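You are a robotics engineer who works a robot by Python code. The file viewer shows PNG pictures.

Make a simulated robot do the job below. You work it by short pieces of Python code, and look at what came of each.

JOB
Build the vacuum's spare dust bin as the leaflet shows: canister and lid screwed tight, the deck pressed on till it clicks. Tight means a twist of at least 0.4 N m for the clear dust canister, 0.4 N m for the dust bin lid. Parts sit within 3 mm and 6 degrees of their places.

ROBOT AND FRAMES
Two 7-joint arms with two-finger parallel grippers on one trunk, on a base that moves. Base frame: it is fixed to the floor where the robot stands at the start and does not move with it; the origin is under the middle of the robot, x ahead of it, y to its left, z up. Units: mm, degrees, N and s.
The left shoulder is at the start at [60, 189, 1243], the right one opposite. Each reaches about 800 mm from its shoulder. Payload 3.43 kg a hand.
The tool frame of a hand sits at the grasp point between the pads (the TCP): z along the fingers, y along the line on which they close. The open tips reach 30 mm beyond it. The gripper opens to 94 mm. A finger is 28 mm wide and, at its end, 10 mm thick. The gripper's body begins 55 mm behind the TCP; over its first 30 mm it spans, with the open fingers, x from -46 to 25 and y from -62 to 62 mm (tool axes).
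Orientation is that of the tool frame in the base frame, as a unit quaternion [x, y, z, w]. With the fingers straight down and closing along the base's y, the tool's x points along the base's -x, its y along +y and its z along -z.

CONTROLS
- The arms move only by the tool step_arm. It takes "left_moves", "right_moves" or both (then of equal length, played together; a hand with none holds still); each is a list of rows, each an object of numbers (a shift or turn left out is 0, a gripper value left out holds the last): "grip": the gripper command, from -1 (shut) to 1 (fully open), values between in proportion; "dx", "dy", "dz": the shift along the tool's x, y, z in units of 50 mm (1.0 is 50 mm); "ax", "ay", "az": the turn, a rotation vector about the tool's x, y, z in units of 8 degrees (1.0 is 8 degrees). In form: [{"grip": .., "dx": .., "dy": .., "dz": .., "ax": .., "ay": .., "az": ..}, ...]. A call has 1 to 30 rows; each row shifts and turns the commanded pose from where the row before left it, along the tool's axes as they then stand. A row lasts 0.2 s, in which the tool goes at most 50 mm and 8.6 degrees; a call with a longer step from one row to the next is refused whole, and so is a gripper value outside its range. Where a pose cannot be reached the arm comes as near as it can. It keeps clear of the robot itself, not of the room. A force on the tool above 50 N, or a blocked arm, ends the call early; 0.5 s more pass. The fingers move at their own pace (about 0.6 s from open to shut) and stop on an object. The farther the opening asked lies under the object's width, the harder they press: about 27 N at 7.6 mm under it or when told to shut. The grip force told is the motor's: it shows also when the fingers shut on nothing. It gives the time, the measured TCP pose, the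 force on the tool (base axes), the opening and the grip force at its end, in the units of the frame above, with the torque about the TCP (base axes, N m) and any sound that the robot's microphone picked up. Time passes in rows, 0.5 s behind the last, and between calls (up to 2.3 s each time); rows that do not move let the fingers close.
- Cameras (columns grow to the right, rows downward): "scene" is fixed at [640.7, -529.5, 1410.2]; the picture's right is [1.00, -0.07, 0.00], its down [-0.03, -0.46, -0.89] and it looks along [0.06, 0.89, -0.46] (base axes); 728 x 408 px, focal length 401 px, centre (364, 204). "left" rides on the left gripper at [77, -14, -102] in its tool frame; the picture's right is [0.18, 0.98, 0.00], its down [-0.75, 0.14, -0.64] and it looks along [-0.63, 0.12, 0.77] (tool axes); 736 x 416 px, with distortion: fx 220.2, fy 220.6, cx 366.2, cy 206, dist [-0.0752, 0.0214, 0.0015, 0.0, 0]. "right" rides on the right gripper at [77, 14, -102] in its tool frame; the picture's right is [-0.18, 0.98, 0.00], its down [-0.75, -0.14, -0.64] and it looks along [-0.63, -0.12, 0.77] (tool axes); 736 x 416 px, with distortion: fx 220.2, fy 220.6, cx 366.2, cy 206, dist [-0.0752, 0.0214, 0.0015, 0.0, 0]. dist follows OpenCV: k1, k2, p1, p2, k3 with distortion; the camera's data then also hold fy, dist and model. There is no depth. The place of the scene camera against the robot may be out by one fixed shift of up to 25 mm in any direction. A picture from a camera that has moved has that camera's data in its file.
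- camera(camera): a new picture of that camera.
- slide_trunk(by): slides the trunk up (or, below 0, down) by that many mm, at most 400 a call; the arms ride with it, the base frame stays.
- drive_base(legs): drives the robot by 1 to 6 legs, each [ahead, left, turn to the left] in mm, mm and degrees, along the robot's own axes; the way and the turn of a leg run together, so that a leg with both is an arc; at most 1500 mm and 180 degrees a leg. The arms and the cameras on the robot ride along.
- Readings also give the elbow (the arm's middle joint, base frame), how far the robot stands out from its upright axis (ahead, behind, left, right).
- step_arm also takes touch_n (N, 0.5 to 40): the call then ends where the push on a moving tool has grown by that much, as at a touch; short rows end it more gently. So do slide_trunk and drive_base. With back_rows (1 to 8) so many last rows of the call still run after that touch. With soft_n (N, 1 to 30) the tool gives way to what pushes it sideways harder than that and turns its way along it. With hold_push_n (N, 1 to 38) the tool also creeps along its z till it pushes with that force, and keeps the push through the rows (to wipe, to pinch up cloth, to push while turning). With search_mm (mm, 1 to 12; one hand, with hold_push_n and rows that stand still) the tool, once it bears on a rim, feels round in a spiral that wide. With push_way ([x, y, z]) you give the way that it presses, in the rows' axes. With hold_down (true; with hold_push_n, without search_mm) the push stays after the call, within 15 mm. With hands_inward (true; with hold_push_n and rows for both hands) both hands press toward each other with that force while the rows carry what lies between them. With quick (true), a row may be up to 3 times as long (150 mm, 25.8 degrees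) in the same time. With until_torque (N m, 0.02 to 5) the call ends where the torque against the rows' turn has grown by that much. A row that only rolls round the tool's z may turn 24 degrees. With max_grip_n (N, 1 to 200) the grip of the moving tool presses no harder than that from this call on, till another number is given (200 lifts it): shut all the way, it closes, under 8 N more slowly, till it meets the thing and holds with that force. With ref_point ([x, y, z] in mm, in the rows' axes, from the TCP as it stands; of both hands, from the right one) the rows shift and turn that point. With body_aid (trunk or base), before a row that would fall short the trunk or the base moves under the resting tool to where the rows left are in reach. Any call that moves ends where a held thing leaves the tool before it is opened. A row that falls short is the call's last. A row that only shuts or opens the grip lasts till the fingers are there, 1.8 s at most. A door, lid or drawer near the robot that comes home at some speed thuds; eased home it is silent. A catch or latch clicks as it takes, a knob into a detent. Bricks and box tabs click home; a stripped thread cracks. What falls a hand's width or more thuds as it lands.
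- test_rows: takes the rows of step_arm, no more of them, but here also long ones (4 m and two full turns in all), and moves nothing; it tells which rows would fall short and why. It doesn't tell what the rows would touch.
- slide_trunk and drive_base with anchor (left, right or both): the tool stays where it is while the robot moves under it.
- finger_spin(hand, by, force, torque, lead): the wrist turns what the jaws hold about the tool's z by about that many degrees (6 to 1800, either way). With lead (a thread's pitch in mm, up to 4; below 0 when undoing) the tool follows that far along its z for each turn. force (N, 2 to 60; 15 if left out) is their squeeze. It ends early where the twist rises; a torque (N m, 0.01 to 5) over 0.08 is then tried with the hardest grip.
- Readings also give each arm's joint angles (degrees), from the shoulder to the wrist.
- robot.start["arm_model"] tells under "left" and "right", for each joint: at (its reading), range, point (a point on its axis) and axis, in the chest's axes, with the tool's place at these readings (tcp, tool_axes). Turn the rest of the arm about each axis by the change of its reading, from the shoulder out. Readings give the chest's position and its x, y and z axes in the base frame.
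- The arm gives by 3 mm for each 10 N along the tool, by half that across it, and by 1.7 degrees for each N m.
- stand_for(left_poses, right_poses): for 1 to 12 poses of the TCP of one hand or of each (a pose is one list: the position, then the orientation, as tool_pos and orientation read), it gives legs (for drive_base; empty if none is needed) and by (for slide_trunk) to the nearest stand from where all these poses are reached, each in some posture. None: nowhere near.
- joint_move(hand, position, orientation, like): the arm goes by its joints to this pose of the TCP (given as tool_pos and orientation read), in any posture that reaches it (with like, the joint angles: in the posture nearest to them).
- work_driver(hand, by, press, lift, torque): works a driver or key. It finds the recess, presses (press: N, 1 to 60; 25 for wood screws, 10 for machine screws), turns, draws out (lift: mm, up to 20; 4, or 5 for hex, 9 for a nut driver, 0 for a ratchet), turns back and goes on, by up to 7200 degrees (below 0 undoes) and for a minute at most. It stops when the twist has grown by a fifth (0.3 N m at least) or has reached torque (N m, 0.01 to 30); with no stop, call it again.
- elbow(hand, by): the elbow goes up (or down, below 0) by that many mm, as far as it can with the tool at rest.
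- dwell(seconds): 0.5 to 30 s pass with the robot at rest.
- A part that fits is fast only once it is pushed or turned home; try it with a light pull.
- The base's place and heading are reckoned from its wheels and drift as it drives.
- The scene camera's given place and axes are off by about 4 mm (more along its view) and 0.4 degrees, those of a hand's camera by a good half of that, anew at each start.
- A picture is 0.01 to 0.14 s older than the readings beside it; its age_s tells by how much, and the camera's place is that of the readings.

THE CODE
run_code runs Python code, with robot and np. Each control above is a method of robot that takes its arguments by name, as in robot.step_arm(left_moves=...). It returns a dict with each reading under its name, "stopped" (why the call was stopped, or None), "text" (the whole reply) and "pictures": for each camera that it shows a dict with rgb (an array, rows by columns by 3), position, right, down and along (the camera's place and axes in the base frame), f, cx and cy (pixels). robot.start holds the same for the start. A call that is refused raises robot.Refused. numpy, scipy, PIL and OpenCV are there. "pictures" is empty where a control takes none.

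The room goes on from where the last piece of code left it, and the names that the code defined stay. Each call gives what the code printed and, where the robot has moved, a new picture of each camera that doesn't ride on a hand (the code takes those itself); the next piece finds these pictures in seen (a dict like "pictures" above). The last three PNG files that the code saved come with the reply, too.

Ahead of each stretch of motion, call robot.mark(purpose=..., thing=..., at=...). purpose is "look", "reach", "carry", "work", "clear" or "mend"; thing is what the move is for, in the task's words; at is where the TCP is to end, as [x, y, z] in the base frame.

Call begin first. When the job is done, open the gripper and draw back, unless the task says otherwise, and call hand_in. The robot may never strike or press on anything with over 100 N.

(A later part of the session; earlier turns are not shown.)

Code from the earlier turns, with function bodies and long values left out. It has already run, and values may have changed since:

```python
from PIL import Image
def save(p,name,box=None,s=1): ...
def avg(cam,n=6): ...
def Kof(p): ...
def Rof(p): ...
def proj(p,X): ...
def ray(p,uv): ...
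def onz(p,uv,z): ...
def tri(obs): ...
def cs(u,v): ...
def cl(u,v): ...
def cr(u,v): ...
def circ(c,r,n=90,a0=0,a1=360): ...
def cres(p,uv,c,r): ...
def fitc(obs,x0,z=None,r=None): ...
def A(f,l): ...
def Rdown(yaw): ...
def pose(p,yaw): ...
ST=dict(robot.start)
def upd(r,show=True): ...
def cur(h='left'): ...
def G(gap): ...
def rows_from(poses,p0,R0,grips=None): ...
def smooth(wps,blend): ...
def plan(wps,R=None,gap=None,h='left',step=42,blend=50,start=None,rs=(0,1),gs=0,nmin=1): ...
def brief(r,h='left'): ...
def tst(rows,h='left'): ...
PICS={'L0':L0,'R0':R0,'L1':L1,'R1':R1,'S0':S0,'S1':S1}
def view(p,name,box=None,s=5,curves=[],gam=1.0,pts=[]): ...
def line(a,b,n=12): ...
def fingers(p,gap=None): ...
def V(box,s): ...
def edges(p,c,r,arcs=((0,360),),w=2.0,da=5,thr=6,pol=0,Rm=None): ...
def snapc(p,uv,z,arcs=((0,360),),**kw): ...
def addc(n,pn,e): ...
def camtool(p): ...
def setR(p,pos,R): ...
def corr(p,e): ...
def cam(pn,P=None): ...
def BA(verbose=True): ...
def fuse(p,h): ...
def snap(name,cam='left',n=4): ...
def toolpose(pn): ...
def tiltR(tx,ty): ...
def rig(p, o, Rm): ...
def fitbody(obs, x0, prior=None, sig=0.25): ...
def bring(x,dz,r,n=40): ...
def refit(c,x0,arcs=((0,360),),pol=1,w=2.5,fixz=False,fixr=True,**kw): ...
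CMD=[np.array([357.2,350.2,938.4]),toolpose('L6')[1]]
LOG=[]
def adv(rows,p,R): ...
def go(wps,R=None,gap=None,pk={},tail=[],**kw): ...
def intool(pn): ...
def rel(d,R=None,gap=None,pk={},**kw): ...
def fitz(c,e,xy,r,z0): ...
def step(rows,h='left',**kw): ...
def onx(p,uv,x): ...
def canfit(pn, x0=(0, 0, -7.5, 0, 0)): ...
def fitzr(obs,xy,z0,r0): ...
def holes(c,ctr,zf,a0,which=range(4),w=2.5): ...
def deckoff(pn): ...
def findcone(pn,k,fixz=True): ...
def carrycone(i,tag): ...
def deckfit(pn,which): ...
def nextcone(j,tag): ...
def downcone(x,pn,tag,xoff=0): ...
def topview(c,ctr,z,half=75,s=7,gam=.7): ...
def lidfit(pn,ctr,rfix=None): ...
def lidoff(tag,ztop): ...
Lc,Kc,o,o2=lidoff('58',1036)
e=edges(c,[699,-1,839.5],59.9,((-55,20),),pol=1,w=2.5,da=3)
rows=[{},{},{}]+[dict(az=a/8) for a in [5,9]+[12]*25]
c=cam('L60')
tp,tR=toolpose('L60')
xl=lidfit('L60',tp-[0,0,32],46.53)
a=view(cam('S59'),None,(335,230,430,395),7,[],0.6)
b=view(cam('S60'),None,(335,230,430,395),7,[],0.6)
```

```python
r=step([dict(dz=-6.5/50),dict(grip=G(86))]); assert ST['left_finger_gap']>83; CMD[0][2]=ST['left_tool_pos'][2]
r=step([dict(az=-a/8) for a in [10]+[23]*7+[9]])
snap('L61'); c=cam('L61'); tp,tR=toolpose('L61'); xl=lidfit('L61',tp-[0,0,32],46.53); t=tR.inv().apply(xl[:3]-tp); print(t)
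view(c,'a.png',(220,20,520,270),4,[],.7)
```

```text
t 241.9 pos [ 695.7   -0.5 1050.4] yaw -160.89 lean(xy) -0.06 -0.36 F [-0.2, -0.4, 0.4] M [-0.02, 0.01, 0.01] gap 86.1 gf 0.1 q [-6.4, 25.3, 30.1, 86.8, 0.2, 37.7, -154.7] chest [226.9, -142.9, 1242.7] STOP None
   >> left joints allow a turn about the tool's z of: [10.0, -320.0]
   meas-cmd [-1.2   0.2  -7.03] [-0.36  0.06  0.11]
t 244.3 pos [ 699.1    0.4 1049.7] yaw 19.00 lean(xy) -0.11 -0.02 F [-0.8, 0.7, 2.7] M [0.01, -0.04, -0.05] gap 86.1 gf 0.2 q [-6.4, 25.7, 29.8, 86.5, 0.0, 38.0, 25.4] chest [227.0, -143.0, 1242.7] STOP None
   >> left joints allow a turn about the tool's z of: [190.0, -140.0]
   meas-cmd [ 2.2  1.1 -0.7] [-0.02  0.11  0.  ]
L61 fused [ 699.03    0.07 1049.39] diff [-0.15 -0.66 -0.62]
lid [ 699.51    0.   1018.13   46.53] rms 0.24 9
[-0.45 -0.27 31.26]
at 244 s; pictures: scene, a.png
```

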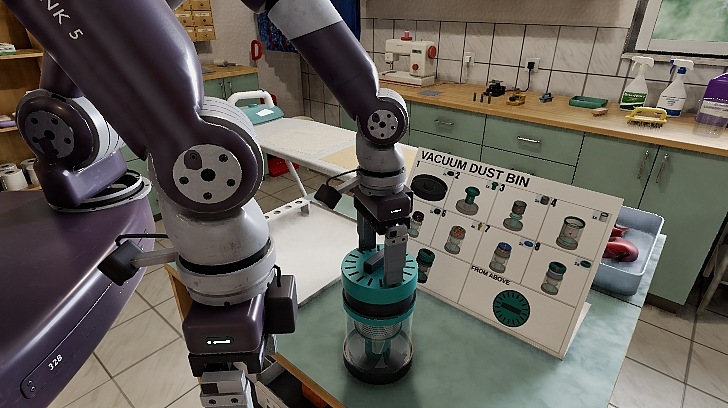

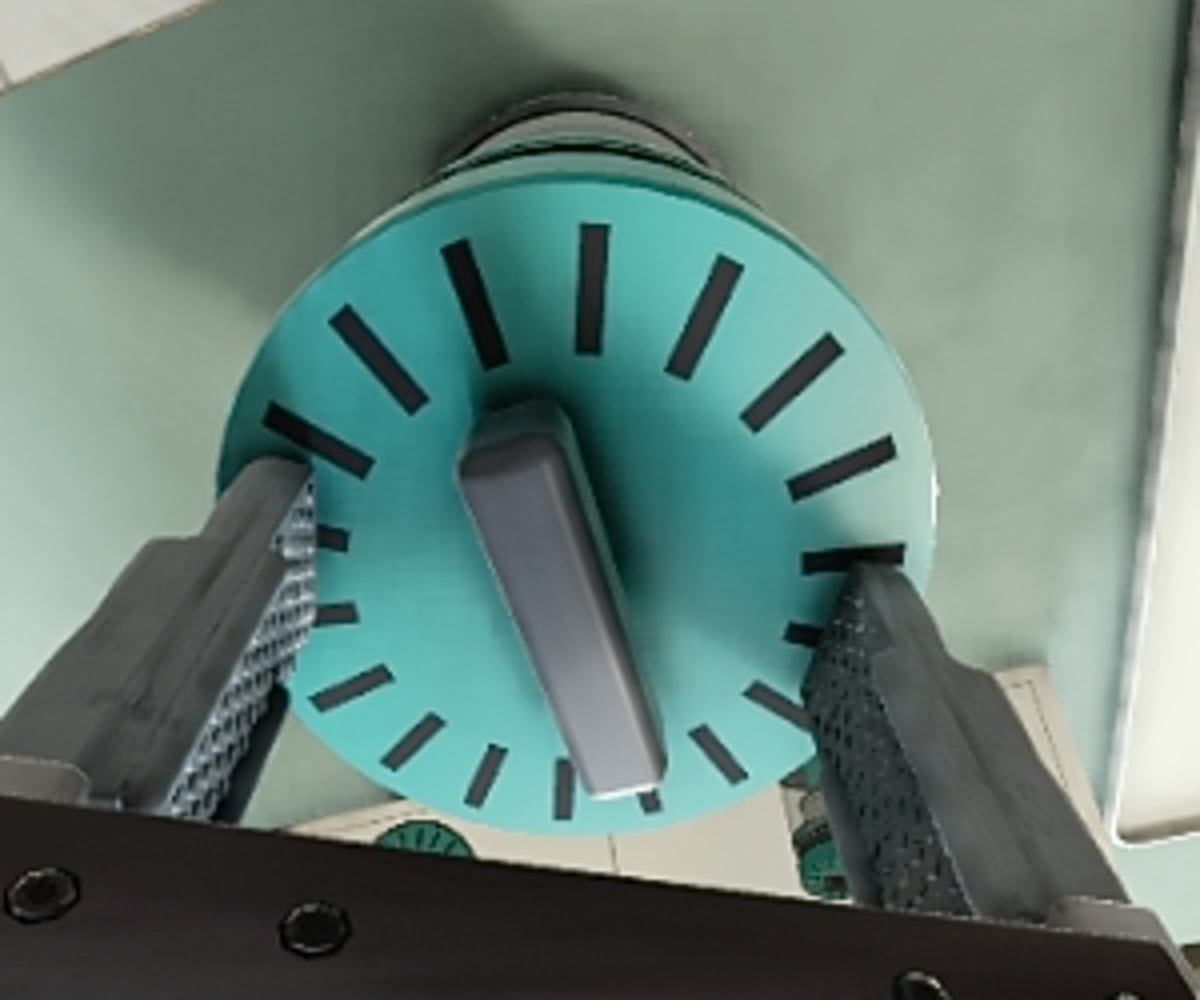

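```python
v=V((220,20),4); P=onz(c,A(v,[(457,470),(585,792),(572,447),(662,778)]),xl[2]+17)
a=[np.degrees(np.arctan2(*(P[i+1]-P[i])[1::-1])) for i in(0,2)]; print(a); da=np.mean(a)-19.0; assert 20<da<45
robot.mark(purpose='mend',thing='dust bin lid',at=[699,0,1052])
r=step([dict(dz=-3.5/50),{},dict(az=-da/3/8),dict(az=-da/3/8),dict(az=-da/3/8,grip=G(50))])
snap('L62'); c=cam('L62'); tp,tR=toolpose('L62'); xl=lidfit('L62',tp-[0,0,33.5],46.53); t=tR.inv().apply(xl[:3]-tp); print(t)
view(c,'a.png',(220,20,520,270),4,[],.7)
```

```text
[np.float64(46.02263592112948), np.float64(44.136523074308386)]
t 245.7 pos [ 697.7    1.  1050.7] yaw 45.28 lean(xy) 0.15 -0.06 F [0.7, 0.3, 0.3] M [-0.01, -0.05, -0.01] gap 49.9 gf 0.0 q [-6.4, 25.3, 29.7, 86.7, 0.0, 38.1, 51.6] chest [227.1, -143.0, 1242.8] STOP None
   >> left joints allow a turn about the tool's z of: [220.0, -120.0]
   meas-cmd [ 0.8  1.7 -3.2] [-0.06 -0.15  0.2 ]
L62 fused [ 698.93    0.5  1051.22] diff [ 2.47 -1.    1.03]
lid [ 699.      0.51 1016.8    46.53] rms 0.30 8
[-0.02  0.06 34.42]
at 246 s; pictures: scene, a.png
```

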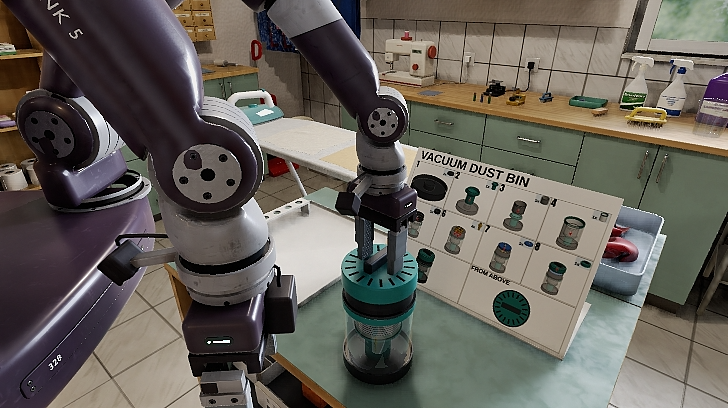

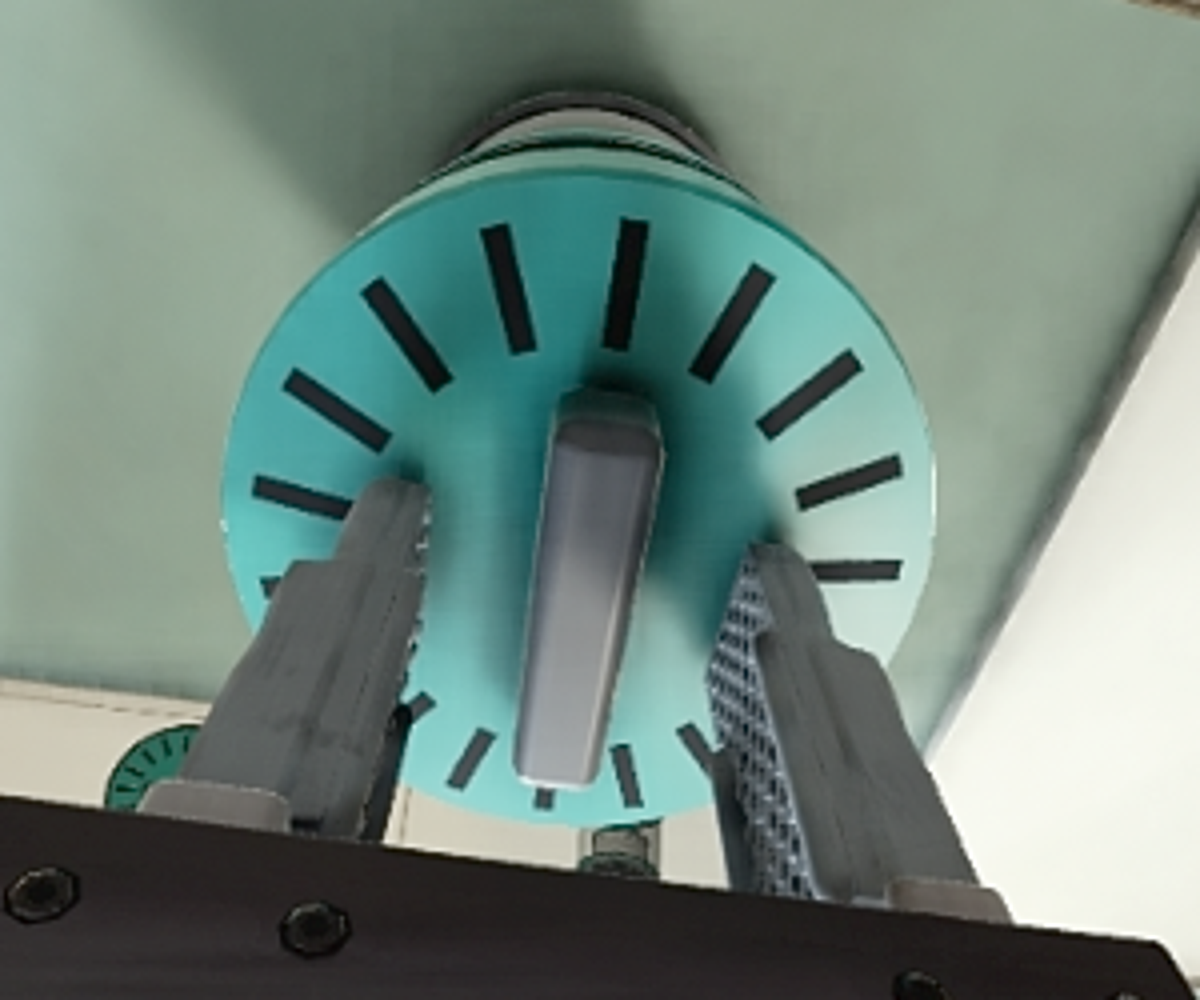

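```python
robot.mark(purpose='work',thing='dust bin lid',at=[699,0,1050])
r=step([dict(grip=-1)]); assert 13<ST['left_finger_gap']<18
rows=[{},{},{}]+[dict(az=a/8) for a in [5]+[9]*22]
r=step(rows,hold_push_n=20,until_torque=0.3)
snap('L63'); snap('S63','scene'); c=cam('L63')
tp,tR=toolpose('L63'); xl=lidfit('L63',tp-[0,0,33.5],46.53); print(tR.inv().apply(xl[:3]-tp))
a=view(cam('S60'),None,(335,230,430,395),7,[],0.6); b=view(cam('S63'),None,(335,230,430,395),7,[],0.6)
Image.fromarray(np.hstack([a,b])).save('b.png')
```

```text
t 246.2 pos [ 697.8    1.  1050.9] yaw 45.28 lean(xy) 0.15 -0.06 F [-0.2, 0.6, -0.2] M [0.02, -0.02, 0.02] gap 15.5 gf 26.9 q [-6.4, 25.3, 29.7, 86.7, 0.0, 38.2, 51.7] chest [227.1, -143.1, 1242.8] STOP None
   >> left_mean force: [-0.17, -0.01, -0.32]
   >> right_mean force: [-0.09, 0.05, -0.18]
   >> left joints allow a turn about the tool's z of: [220.0, -120.0]
   meas-cmd [ 0.9  1.7 -3. ] [-0.06 -0.15  0.2 ]
t 251.9 pos [ 697.3   -0.2 1050.4] yaw -157.52 lean(xy) 0.13 -0.09 F [-2.0, 1.4, 19.5] M [-0.02, 0.21, 0.11] gap 15.2 gf 26.5 q [-6.4, 26.0, 29.7, 86.1, 0.2, 38.0, -151.3] chest [225.9, -141.8, 1242.3] STOP None
   >> left joints allow a turn about the tool's z of: [20.0, -320.0]
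   CMD est [ 696.9   -0.7 1053.4]
L63 fused [ 697.73   -0.42 1050.04] diff [ 0.86 -0.44 -0.73]
lid [ 698.04   -0.43 1016.14   46.53] rms 0.21 11
[ 0.21  0.01 33.9 ]
at 252 s; pictures: scene, b.png
```

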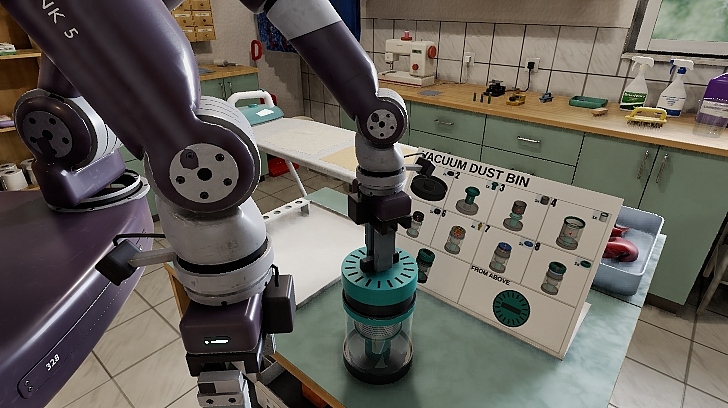

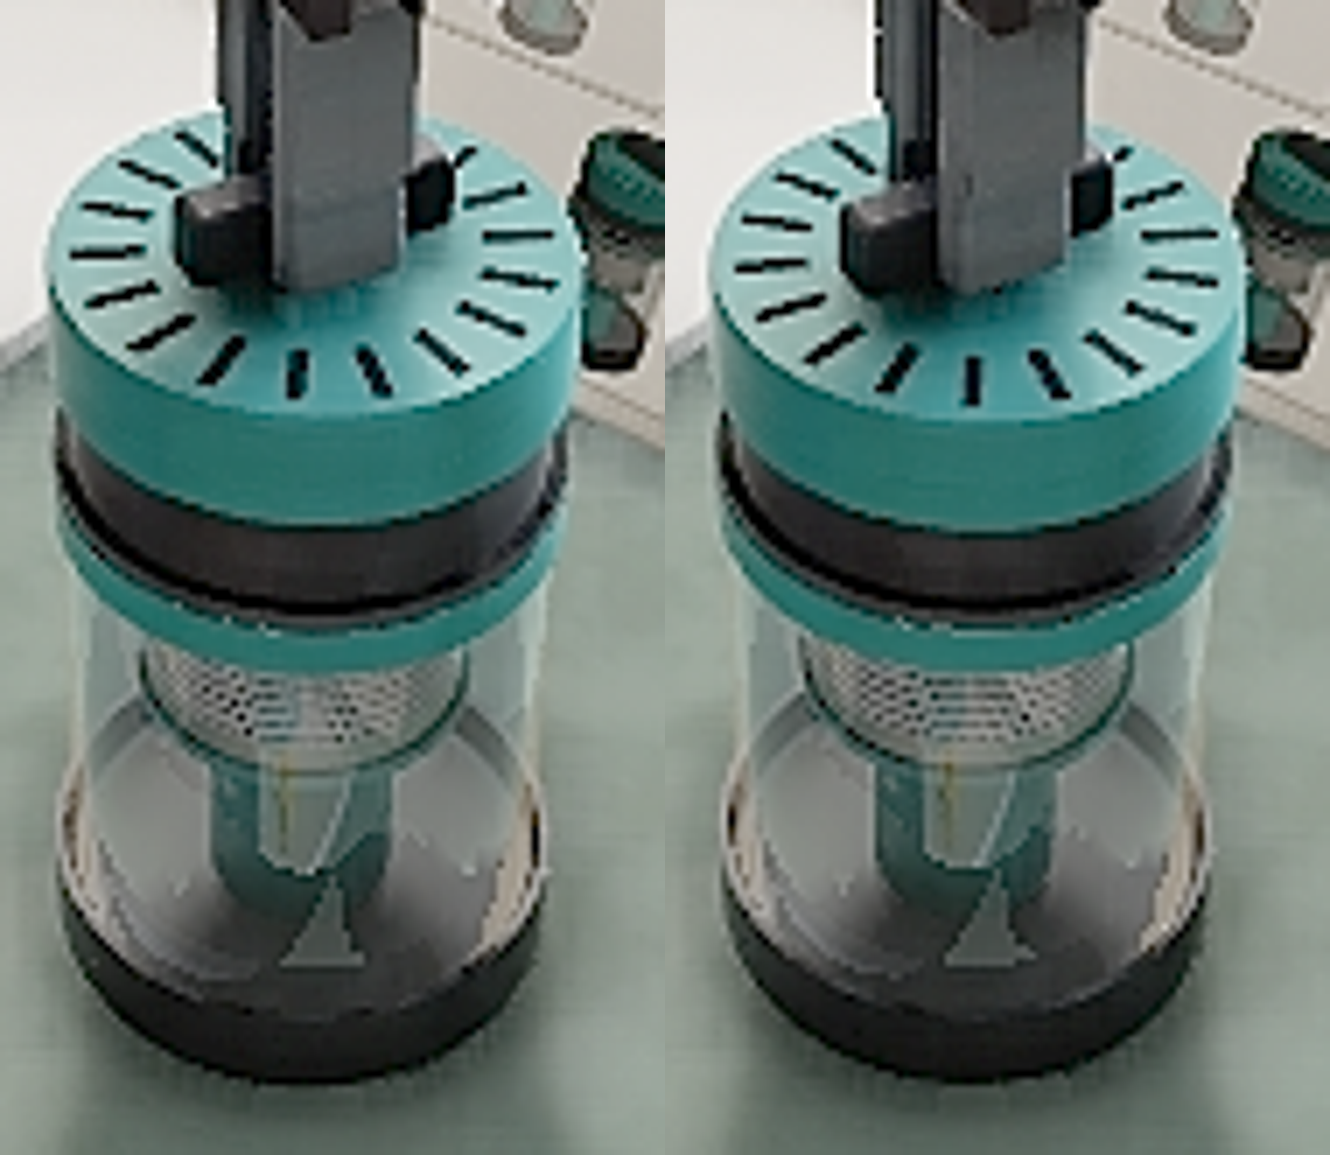

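```python
r=step([dict(dz=-9/50),dict(grip=G(86))]); assert ST['left_finger_gap']>83
snap('L64'); tp,tR=toolpose('L64'); xl=lidfit('L64',tp-[0,0,33.5],46.53); t=tR.inv().apply(xl[:3]-tp); print(t)
up=float(np.clip(34.5-t[2],0,4)); assert np.linalg.norm(t[:2])<4
r=step([dict(az=-10/8,dz=-up/50)]+[dict(az=-a/8) for a in [23]*7+[9]])
snap('L65'); c=cam('L65'); tp,tR=toolpose('L65'); xl=lidfit('L65',tp-[0,0,34],46.53); t=tR.inv().apply(xl[:3]-tp); print(t)
view(c,'a.png',(220,20,520,270),4,[],.7)
```

```text
t 252.7 pos [ 698.9   -0.6 1049.7] yaw -157.85 lean(xy) -0.09 -0.13 F [-0.5, 0.4, 0.6] M [-0.01, 0.02, 0.01] gap 86.1 gf 0.0 q [-6.3, 25.8, 29.7, 86.3, 0.3, 38.2, -151.8] chest [227.9, -143.3, 1240.5] STOP None
   >> left joints allow a turn about the tool's z of: [20.0, -320.0]
   meas-cmd [  2.    0.1 -12.7] [-0.13  0.09  0.07]
L64 fused [ 698.97   -0.14 1049.45] diff [ 0.13  0.92 -0.51]
lid [ 698.53   -0.42 1015.83   46.53] rms 0.16 12
[-0.4   0.02 33.62]
t 254.9 pos [ 699.3   -0.4 1050.1] yaw 22.26 lean(xy) -0.13 0.09 F [-0.3, 0.0, -0.4] M [0.0, 0.03, -0.01] gap 86.1 gf 0.0 q [-6.4, 25.9, 29.6, 86.3, -0.1, 38.3, 28.7] chest [228.1, -143.3, 1240.6] STOP None
   >> left joints allow a turn about the tool's z of: [200.0, -140.0]
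   meas-cmd [  2.4    0.3  -13.18] [0.09 0.13 0.18]
L65 fused [ 699.44    0.08 1049.93] diff [ 0.28  0.97 -0.35]
lid [ 699.     -0.13 1016.09   46.53] rms 0.51 8
[ 0.45 -0.13 33.84]
at 255 s; pictures: scene, a.png
```

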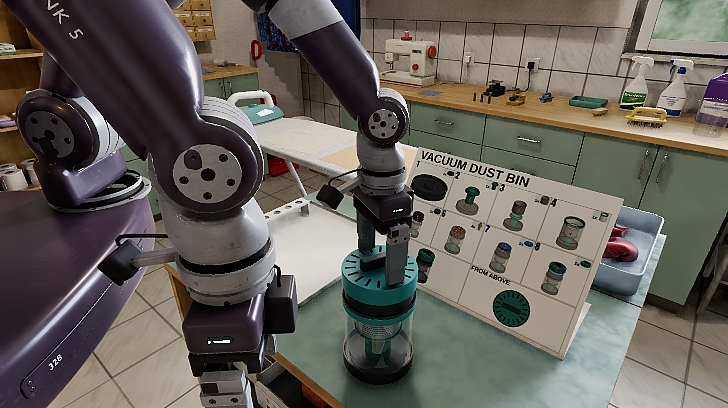

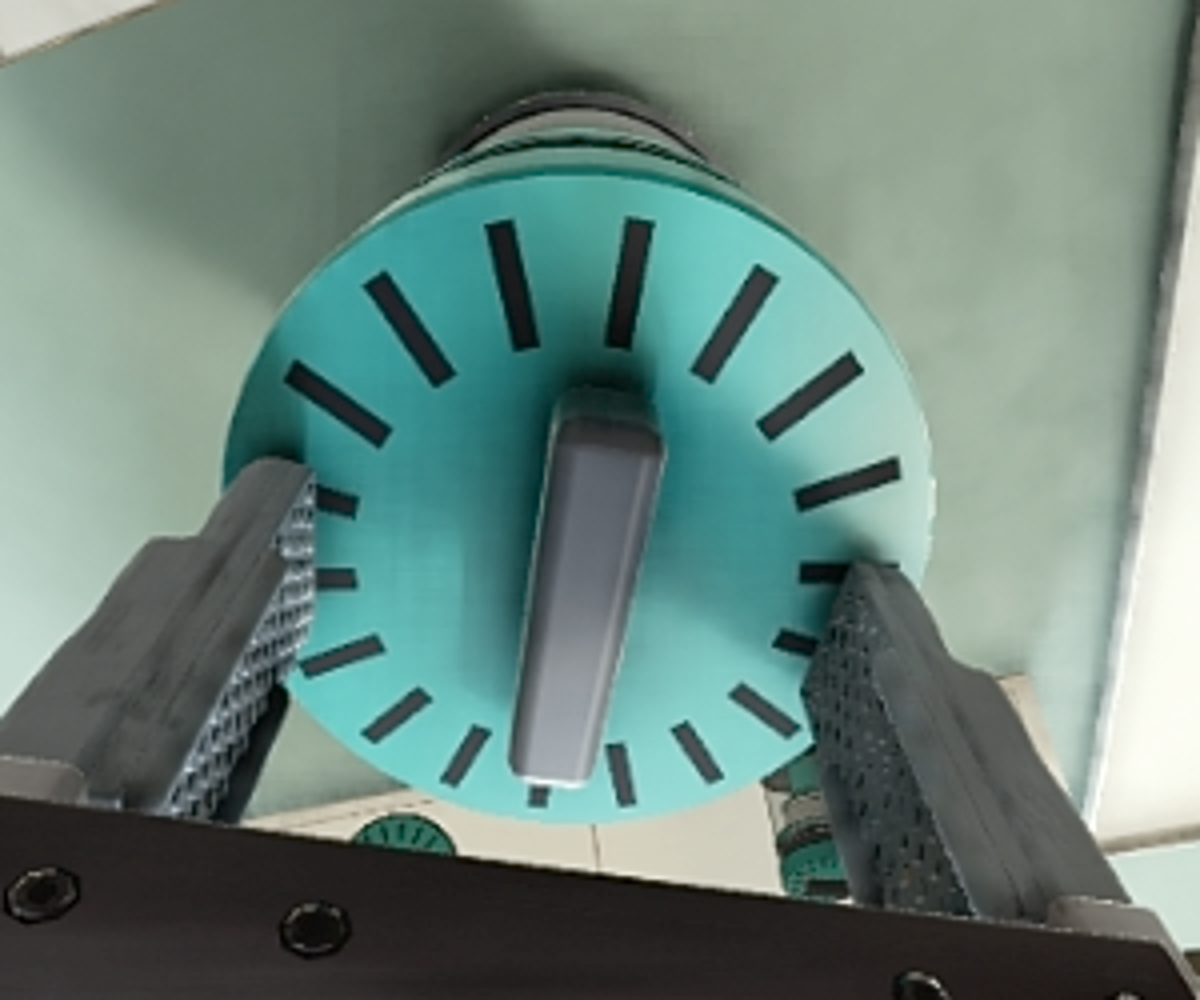

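```python
CMD[0][2]=1050
r=step([dict(grip=-1)]); assert 13<ST['left_finger_gap']<18
rows=[{},{},{}]+[dict(az=a/8) for a in [5]+[8.75]*20]
r=step(rows,hold_push_n=20,until_torque=0.3)
snap('L66'); snap('S66','scene'); c=cam('L66')
tp,tR=toolpose('L66'); xl=lidfit('L66',tp-[0,0,33.5],46.53); print(tR.inv().apply(xl[:3]-tp))
a=view(cam('S63'),None,(335,230,430,395),7,[],0.6); b=view(cam('S66'),None,(335,230,430,395),7,[],0.6)
Image.fromarray(np.hstack([a,b])).save('b.png')
```

```text
t 255.8 pos [ 700.    -0.3 1051.3] yaw 22.37 lean(xy) -0.11 -0.02 F [1.3, -0.2, 0.2] M [-0.02, 0.12, 0.01] gap 15.3 gf 26.7 q [-6.4, 25.7, 29.6, 86.4, 0.1, 38.2, 28.7] chest [228.3, -143.2, 1240.6] STOP None
   >> left_mean force: [0.15, 0.2, -0.21]
   >> right_mean force: [0.0, 0.07, -0.1]
   >> left joints allow a turn about the tool's z of: [200.0, -140.0]
   meas-cmd [3.1 0.4 1.3] [-0.02  0.11  0.29]
t 258.0 pos [ 701.8   -0.5 1049.8] yaw -11.14 lean(xy) 0.11 -0.01 F [-2.7, 0.5, 2.6] M [0.03, 0.01, -0.06] gap 15.3 gf 26.0 q [-6.4, 25.9, 29.6, 86.2, 0.1, 38.0, -4.9] chest [228.0, -143.4, 1240.3] STOP stopped in row 9 (left hand): the torque grew by the amount asked; the commanded pose is now the measured one
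   >> left joints allow a turn about the tool's z of: [160.0, -170.0]
   >> stopped in row 9 (left hand): the torque grew by the amount asked; the commanded pose is now the measured one
   CMD est [ 696.9   -0.7 1048.5]
L66 fused [ 700.83   -0.3  1049.44] diff [-1.95  0.39 -0.71]
lid [ 700.4    -0.25 1015.06   46.53] rms 0.15 11
[ 0.56  0.02 34.38]
at 258 s; pictures: scene, b.png
```

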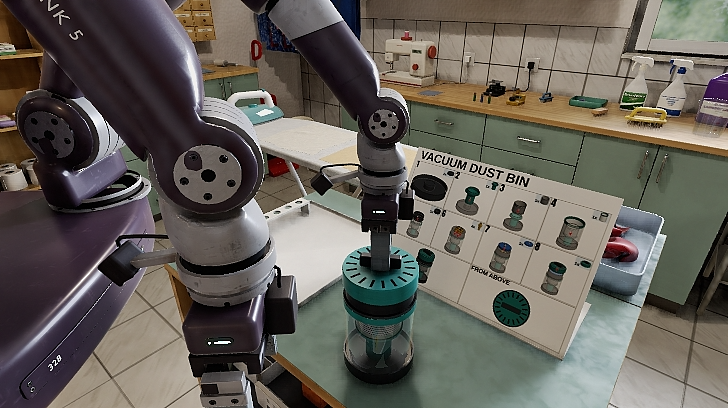

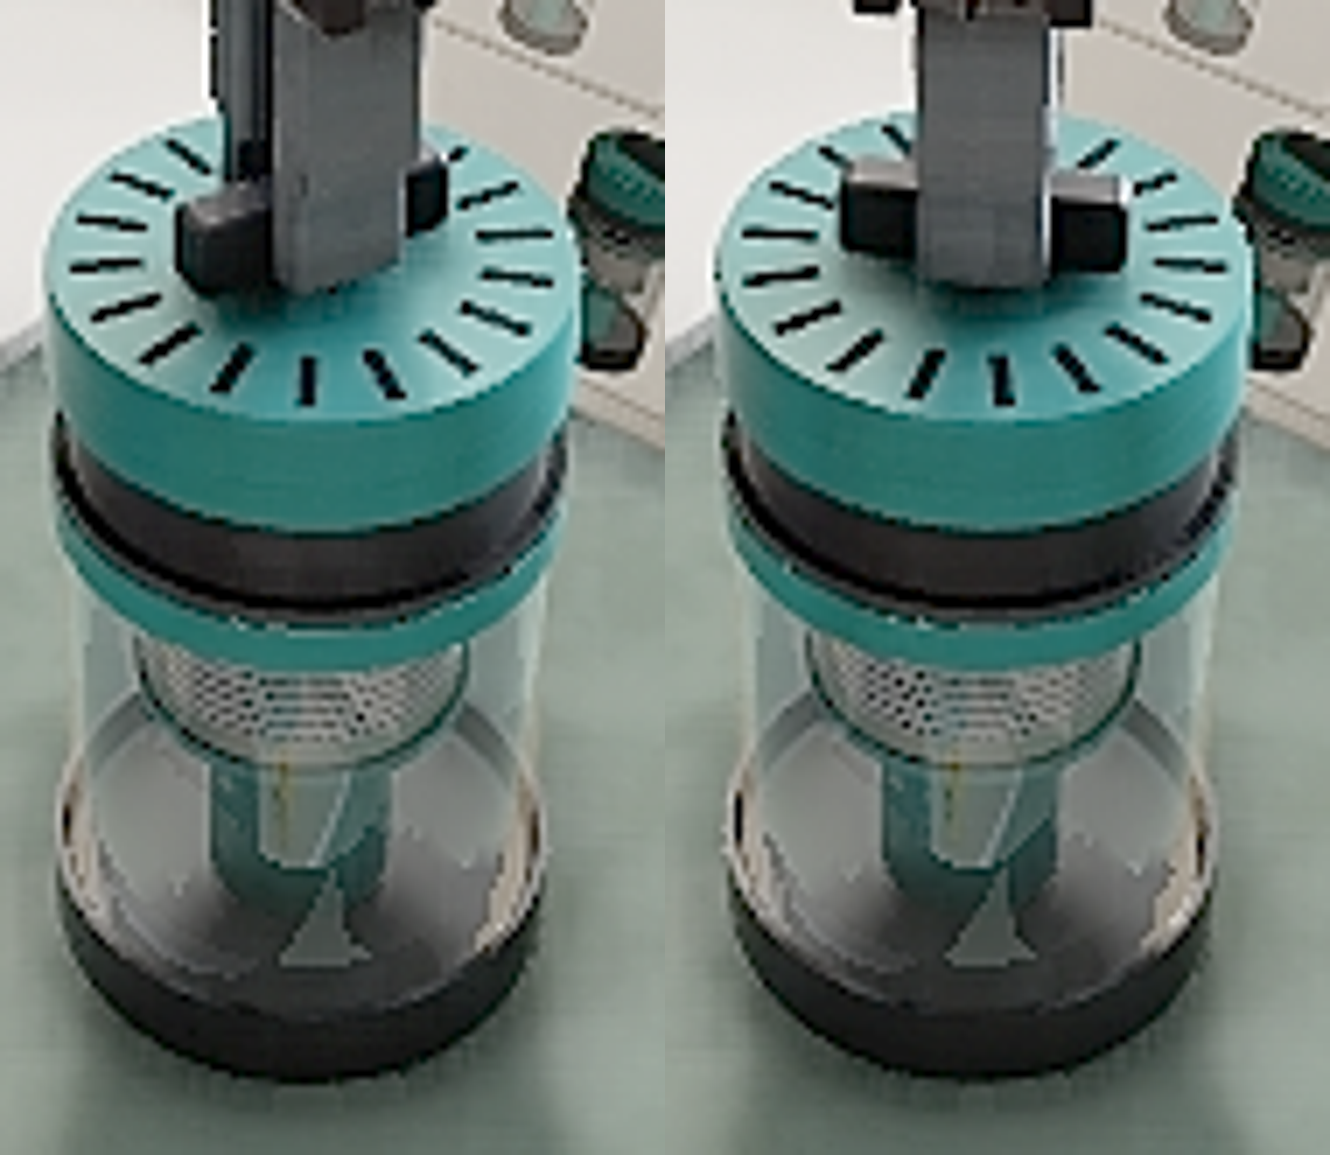

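```python
CMD[:]=list(toolpose('L66'))
rows=[{}]*4+[dict(az=1.3/8)]*26
r=step(rows,hold_push_n=27,until_torque=0.75)
snap('L67'); snap('S67','scene'); c=cam('L67')
tp,tR=toolpose('L67'); xl=lidfit('L67',tp-[0,0,33.5],46.53); print(tR.inv().apply(xl[:3]-tp))
view(c,'a.png',(220,20,520,270),3,[],.7)
a=view(cam('S66'),None,(335,230,430,395),7,[],0.6); b=view(cam('S67'),None,(335,230,430,395),7,[],0.6)
Image.fromarray(np.hstack([a,b])).save('b.png')
```

```text
t 266.2 pos [ 701.8   -0.9 1046.3] yaw -44.05 lean(xy) 0.81 -0.45 F [-1.2, -0.1, 26.5] M [-0.23, 0.09, 0.54] gap 15.3 gf 27.4 q [-6.3, 26.7, 29.7, 85.6, 0.6, 37.2, -38.2] chest [226.3, -142.8, 1241.5] STOP None
   >> left joints allow a turn about the tool's z of: [130.0, -210.0]
   CMD est [ 700.83   -0.3  1045.94]
L67 fused [ 701.89   -0.74 1046.38] diff [0.17 0.31 0.15]
lid [ 701.91   -0.36 1014.55   46.53] rms 0.35 12
[ 0.7   0.14 31.82]
at 266 s; pictures: scene, a.png, b.png
```

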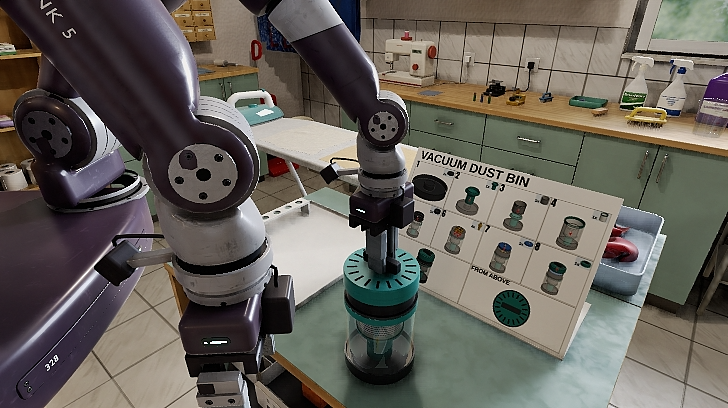

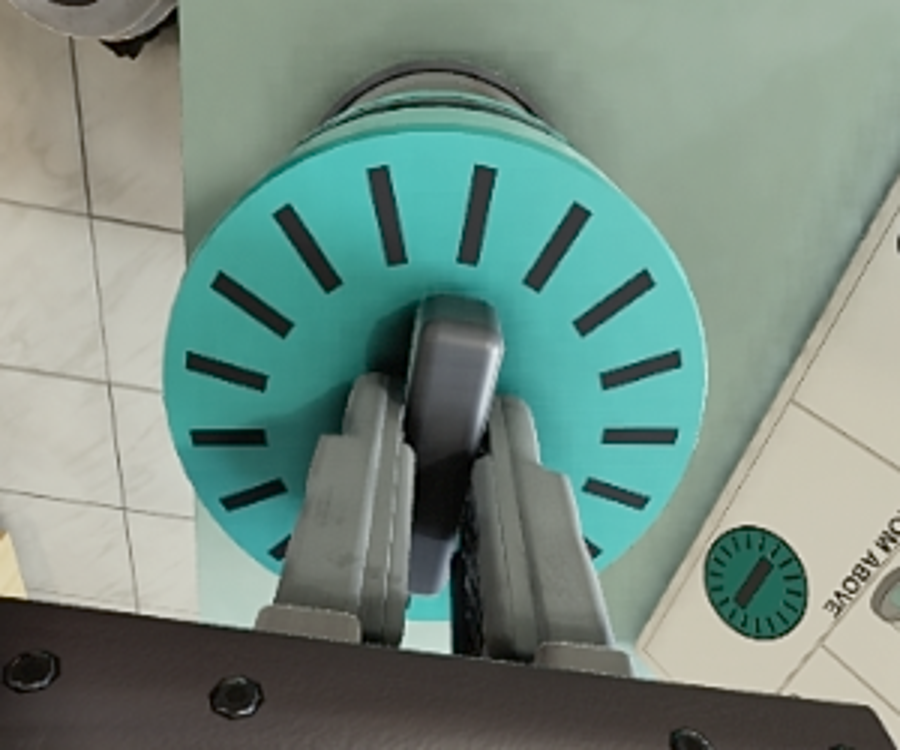

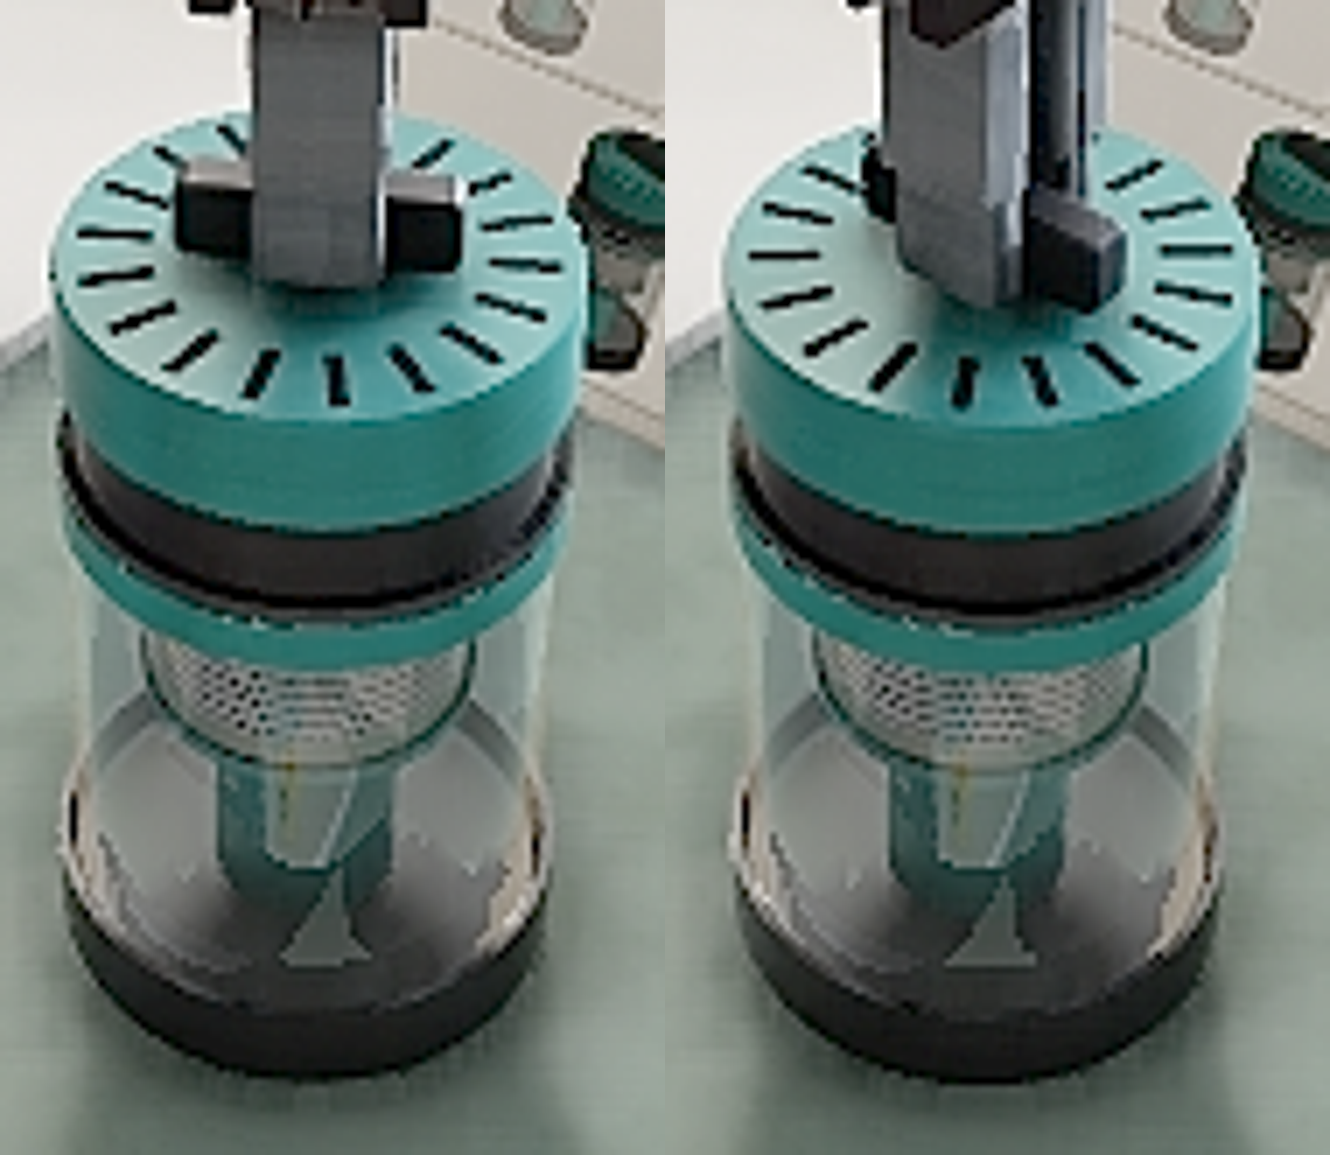

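```python
print({k:v for k,v in ST.items() if k not in('pictures','text','arm_model')})
print(CMD)
snap('L68'); snap('S68','scene'); snap('R68','right')
view(cam('S68'),'s68.png',(335,230,430,395),6)
view(cam('R68'),'r68.png',(475,105,715,285),4)
view(cam('L68'),'l68.png',(0,0,736,416),1.5)
```

```text
{'stopped': None, 'time': 266.2, 'left_tool_pos': [701.8, -0.9, 1046.3], 'left_orientation': [0.375, 0.927, -0.001, 0.008], 'left_contact_force': [-1.2, -0.1, 26.5], 'left_moment': [-0.23, 0.09, 0.54], 'left_finger_gap': 15.3, 'left_grasp_force': 27.4, 'left_joint angles': [-6.3, 26.7, 29.7, 85.6, 0.6, 37.2, -38.2], 'left_elbow': [505.5, 23.8, 1444.2], 'right_tool_pos': [552.3, -264.3, 1099.1], 'right_orientation': [-0.001, 1.0, 0.0, 0.0], 'right_contact_force': [-0.9, -0.1, 0.7], 'right_moment': [-0.05, -0.01, 0.02], 'right_finger_gap': 93.8, 'right_grasp_force': 0.0, 'right_joint angles': [-14.3, 13.0, 9.0, 132.2, -0.1, 25.9, 14.4], 'right_elbow': [409.4, -300.8, 1530.5], 'trunk travel left (down, up)': [-815.0, 175.0], 'robot x, y, heading': [225.7, -138.4, 0.1], 'stands out': [526.0, 246.0, 267.0, 269.0], 'chest position': [226.3, -142.8, 1241.5], 'chest axes': [[1.0, 0.0011, 0.0008], [-0.0011, 1.0, 0.0006], [-0.0008, -0.0006, 1.0]], "left joints allow a turn about the tool's z of": [130.0, -210.0], 'left_mean force': [0.15, 0.2, -0.21], 'right_mean force': [0.0, 0.07, -0.1], 'stopped in row 10 (left hand)': "the force on the tool changed by as much as was asked; the commanded pose now lies on the row's line, as far along as the tool got", 'stopped in row 8 (left hand)': "the force on the tool changed by as much as was asked; the commanded pose now lies on the row's line, as far along as the tool got", 'stopped in row 7 (left hand)': "the force on the tool changed by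 as much as was asked; the commanded pose now lies on the row's line, as far along as the tool got", 'stopped in row 9 (left hand)': 'the torque grew by the amount asked; the commanded pose is now the measured one', 'heard': 'snap', 'stopped in row 13 (left hand)': "the force on the tool changed by as much as was asked; the commanded pose now lies on the row's line, as far along as the tool got", 'stopped in row 14 (left hand)': "the force on the tool changed by as much as was asked; the commanded pose now lies on the row's line, as far along as the tool got"}
[array([ 700.83,   -0.3 , 1045.94]), Rotation.from_matrix(array([[-0.71,  0.71,  0.  ],
                            [ 0.71,  0.71, -0.  ],
                            [-0.  ,  0.  , -1.  ]]))]
L68 fused [ 701.89   -0.74 1046.38] diff [0.17 0.31 0.15]
R68 fused [ 553.13 -263.37 1099.19] diff [1.66 1.86 0.18]
at 266 s; pictures: s68.png, r68.png, l68.png
```

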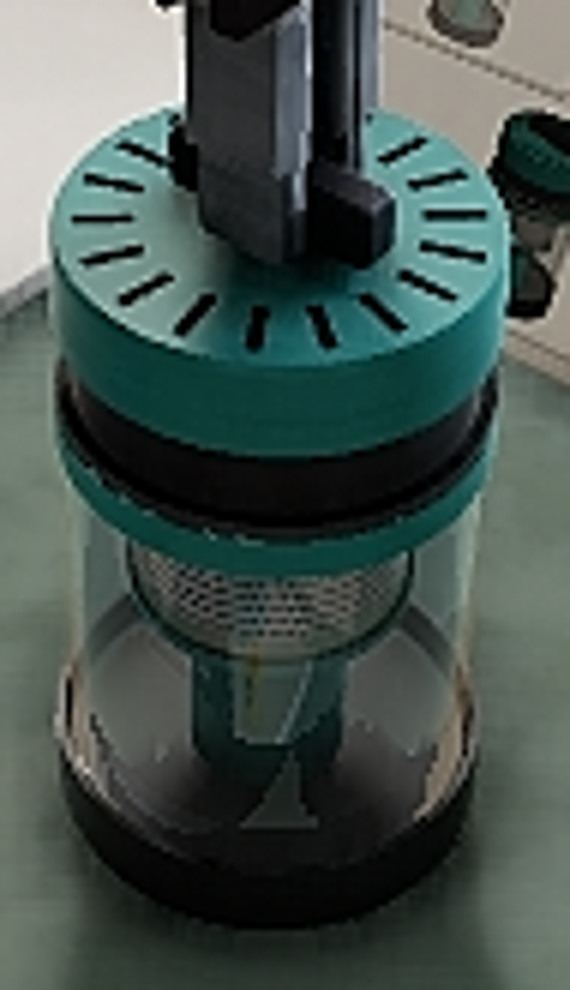

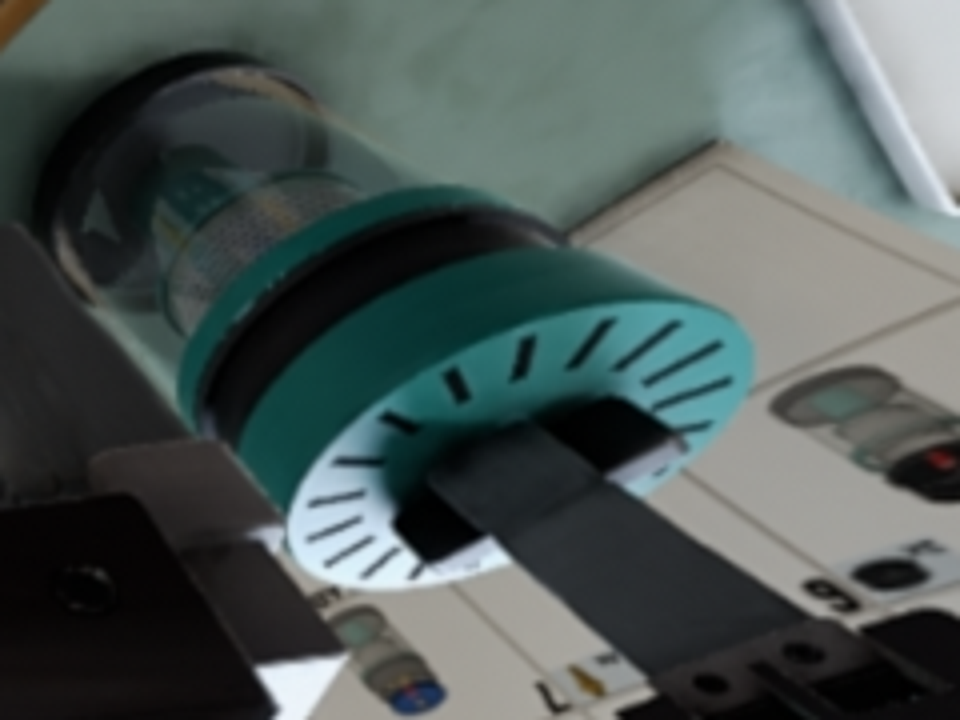

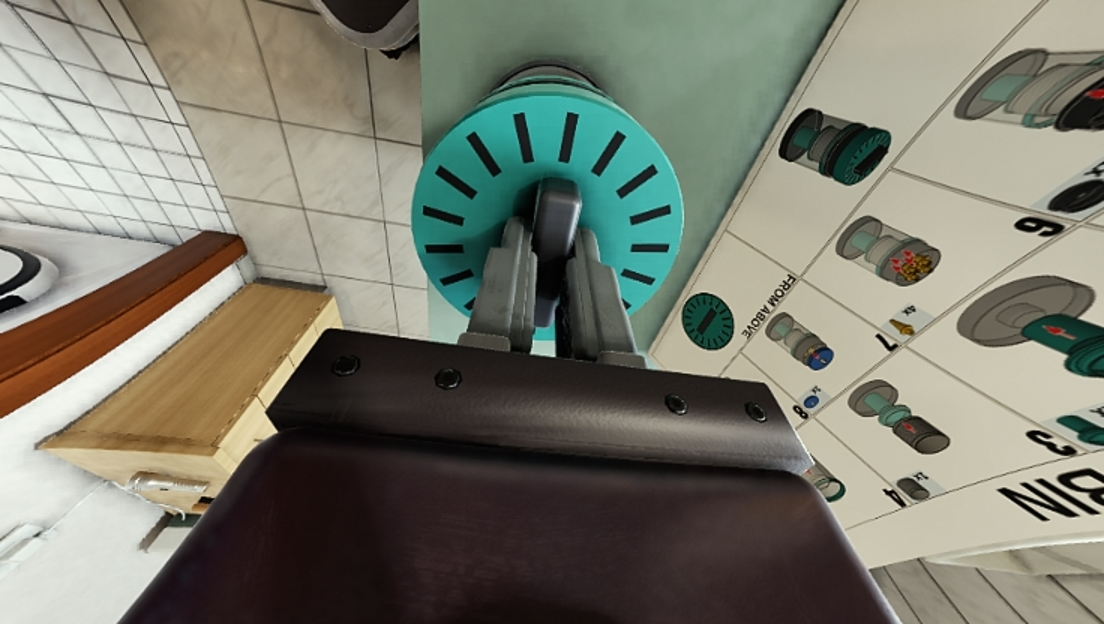

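```python
ks=[k for k in PICS if k[0]=='S'][-6:]
print(ks, [k for k in PICS if k[0]=='R'][-6:])
ims=[view(cam(k),None,(335,260,430,395),4,gam=0.6) for k in ks[-4:]]
Image.fromarray(np.hstack(ims)).save('cmpS.png')
kr=[k for k in PICS if k[0]=='R'][-4:]
ims=[view(cam(k),None,(475,105,645,245),4,gam=0.6) for k in kr]
Image.fromarray(np.vstack([np.hstack(ims[:2]),np.hstack(ims[2:])])).save('cmpR.png')
for rows,kw,st,cmd in LOG[-8:]:
    print(len(rows), round(sum(r.get('az',0) for r in rows)*8,1), kw, st['time'], st['left_tool_pos'], st['left_contact_force'], st['left_moment'], st['left_finger_gap'], st['stopped'])
```

```text
['S59', 'S60', 'S63', 'S66', 'S67', 'S68'] ['R54', 'R56', 'R58', 'R59', 'R60', 'R68']
5 -26.1 {} 245.7 [697.7, 1.0, 1050.7] [0.7, 0.3, 0.3] [-0.01, -0.05, -0.01] 49.9 None
1 0 {} 246.2 [697.8, 1.0, 1050.9] [-0.2, 0.6, -0.2] [0.02, -0.02, 0.02] 15.5 None
26 203.0 {'hold_push_n': 20, 'until_torque': 0.3} 251.9 [697.3, -0.2, 1050.4] [-2.0, 1.4, 19.5] [-0.02, 0.21, 0.11] 15.2 None
2 0 {} 252.7 [698.9, -0.6, 1049.7] [-0.5, 0.4, 0.6] [-0.01, 0.02, 0.01] 86.1 None
9 -180.0 {} 254.9 [699.3, -0.4, 1050.1] [-0.3, 0.0, -0.4] [0.0, 0.03, -0.01] 86.1 None
1 0 {} 255.8 [700.0, -0.3, 1051.3] [1.3, -0.2, 0.2] [-0.02, 0.12, 0.01] 15.3 None
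24 180.0 {'hold_push_n': 20, 'until_torque': 0.3} 258.0 [701.8, -0.5, 1049.8] [-2.7, 0.5, 2.6] [0.03, 0.01, -0.06] 15.3 stopped in row 9 (left hand): the torque grew by the amount asked; the commanded pose is now the measured one
30 33.8 {'hold_push_n': 27, 'until_torque': 0.75} 266.2 [701.8, -0.9, 1046.3] [-1.2, -0.1, 26.5] [-0.23, 0.09, 0.54] 15.3 None
at 266 s; pictures: cmpS.png, cmpR.png
```

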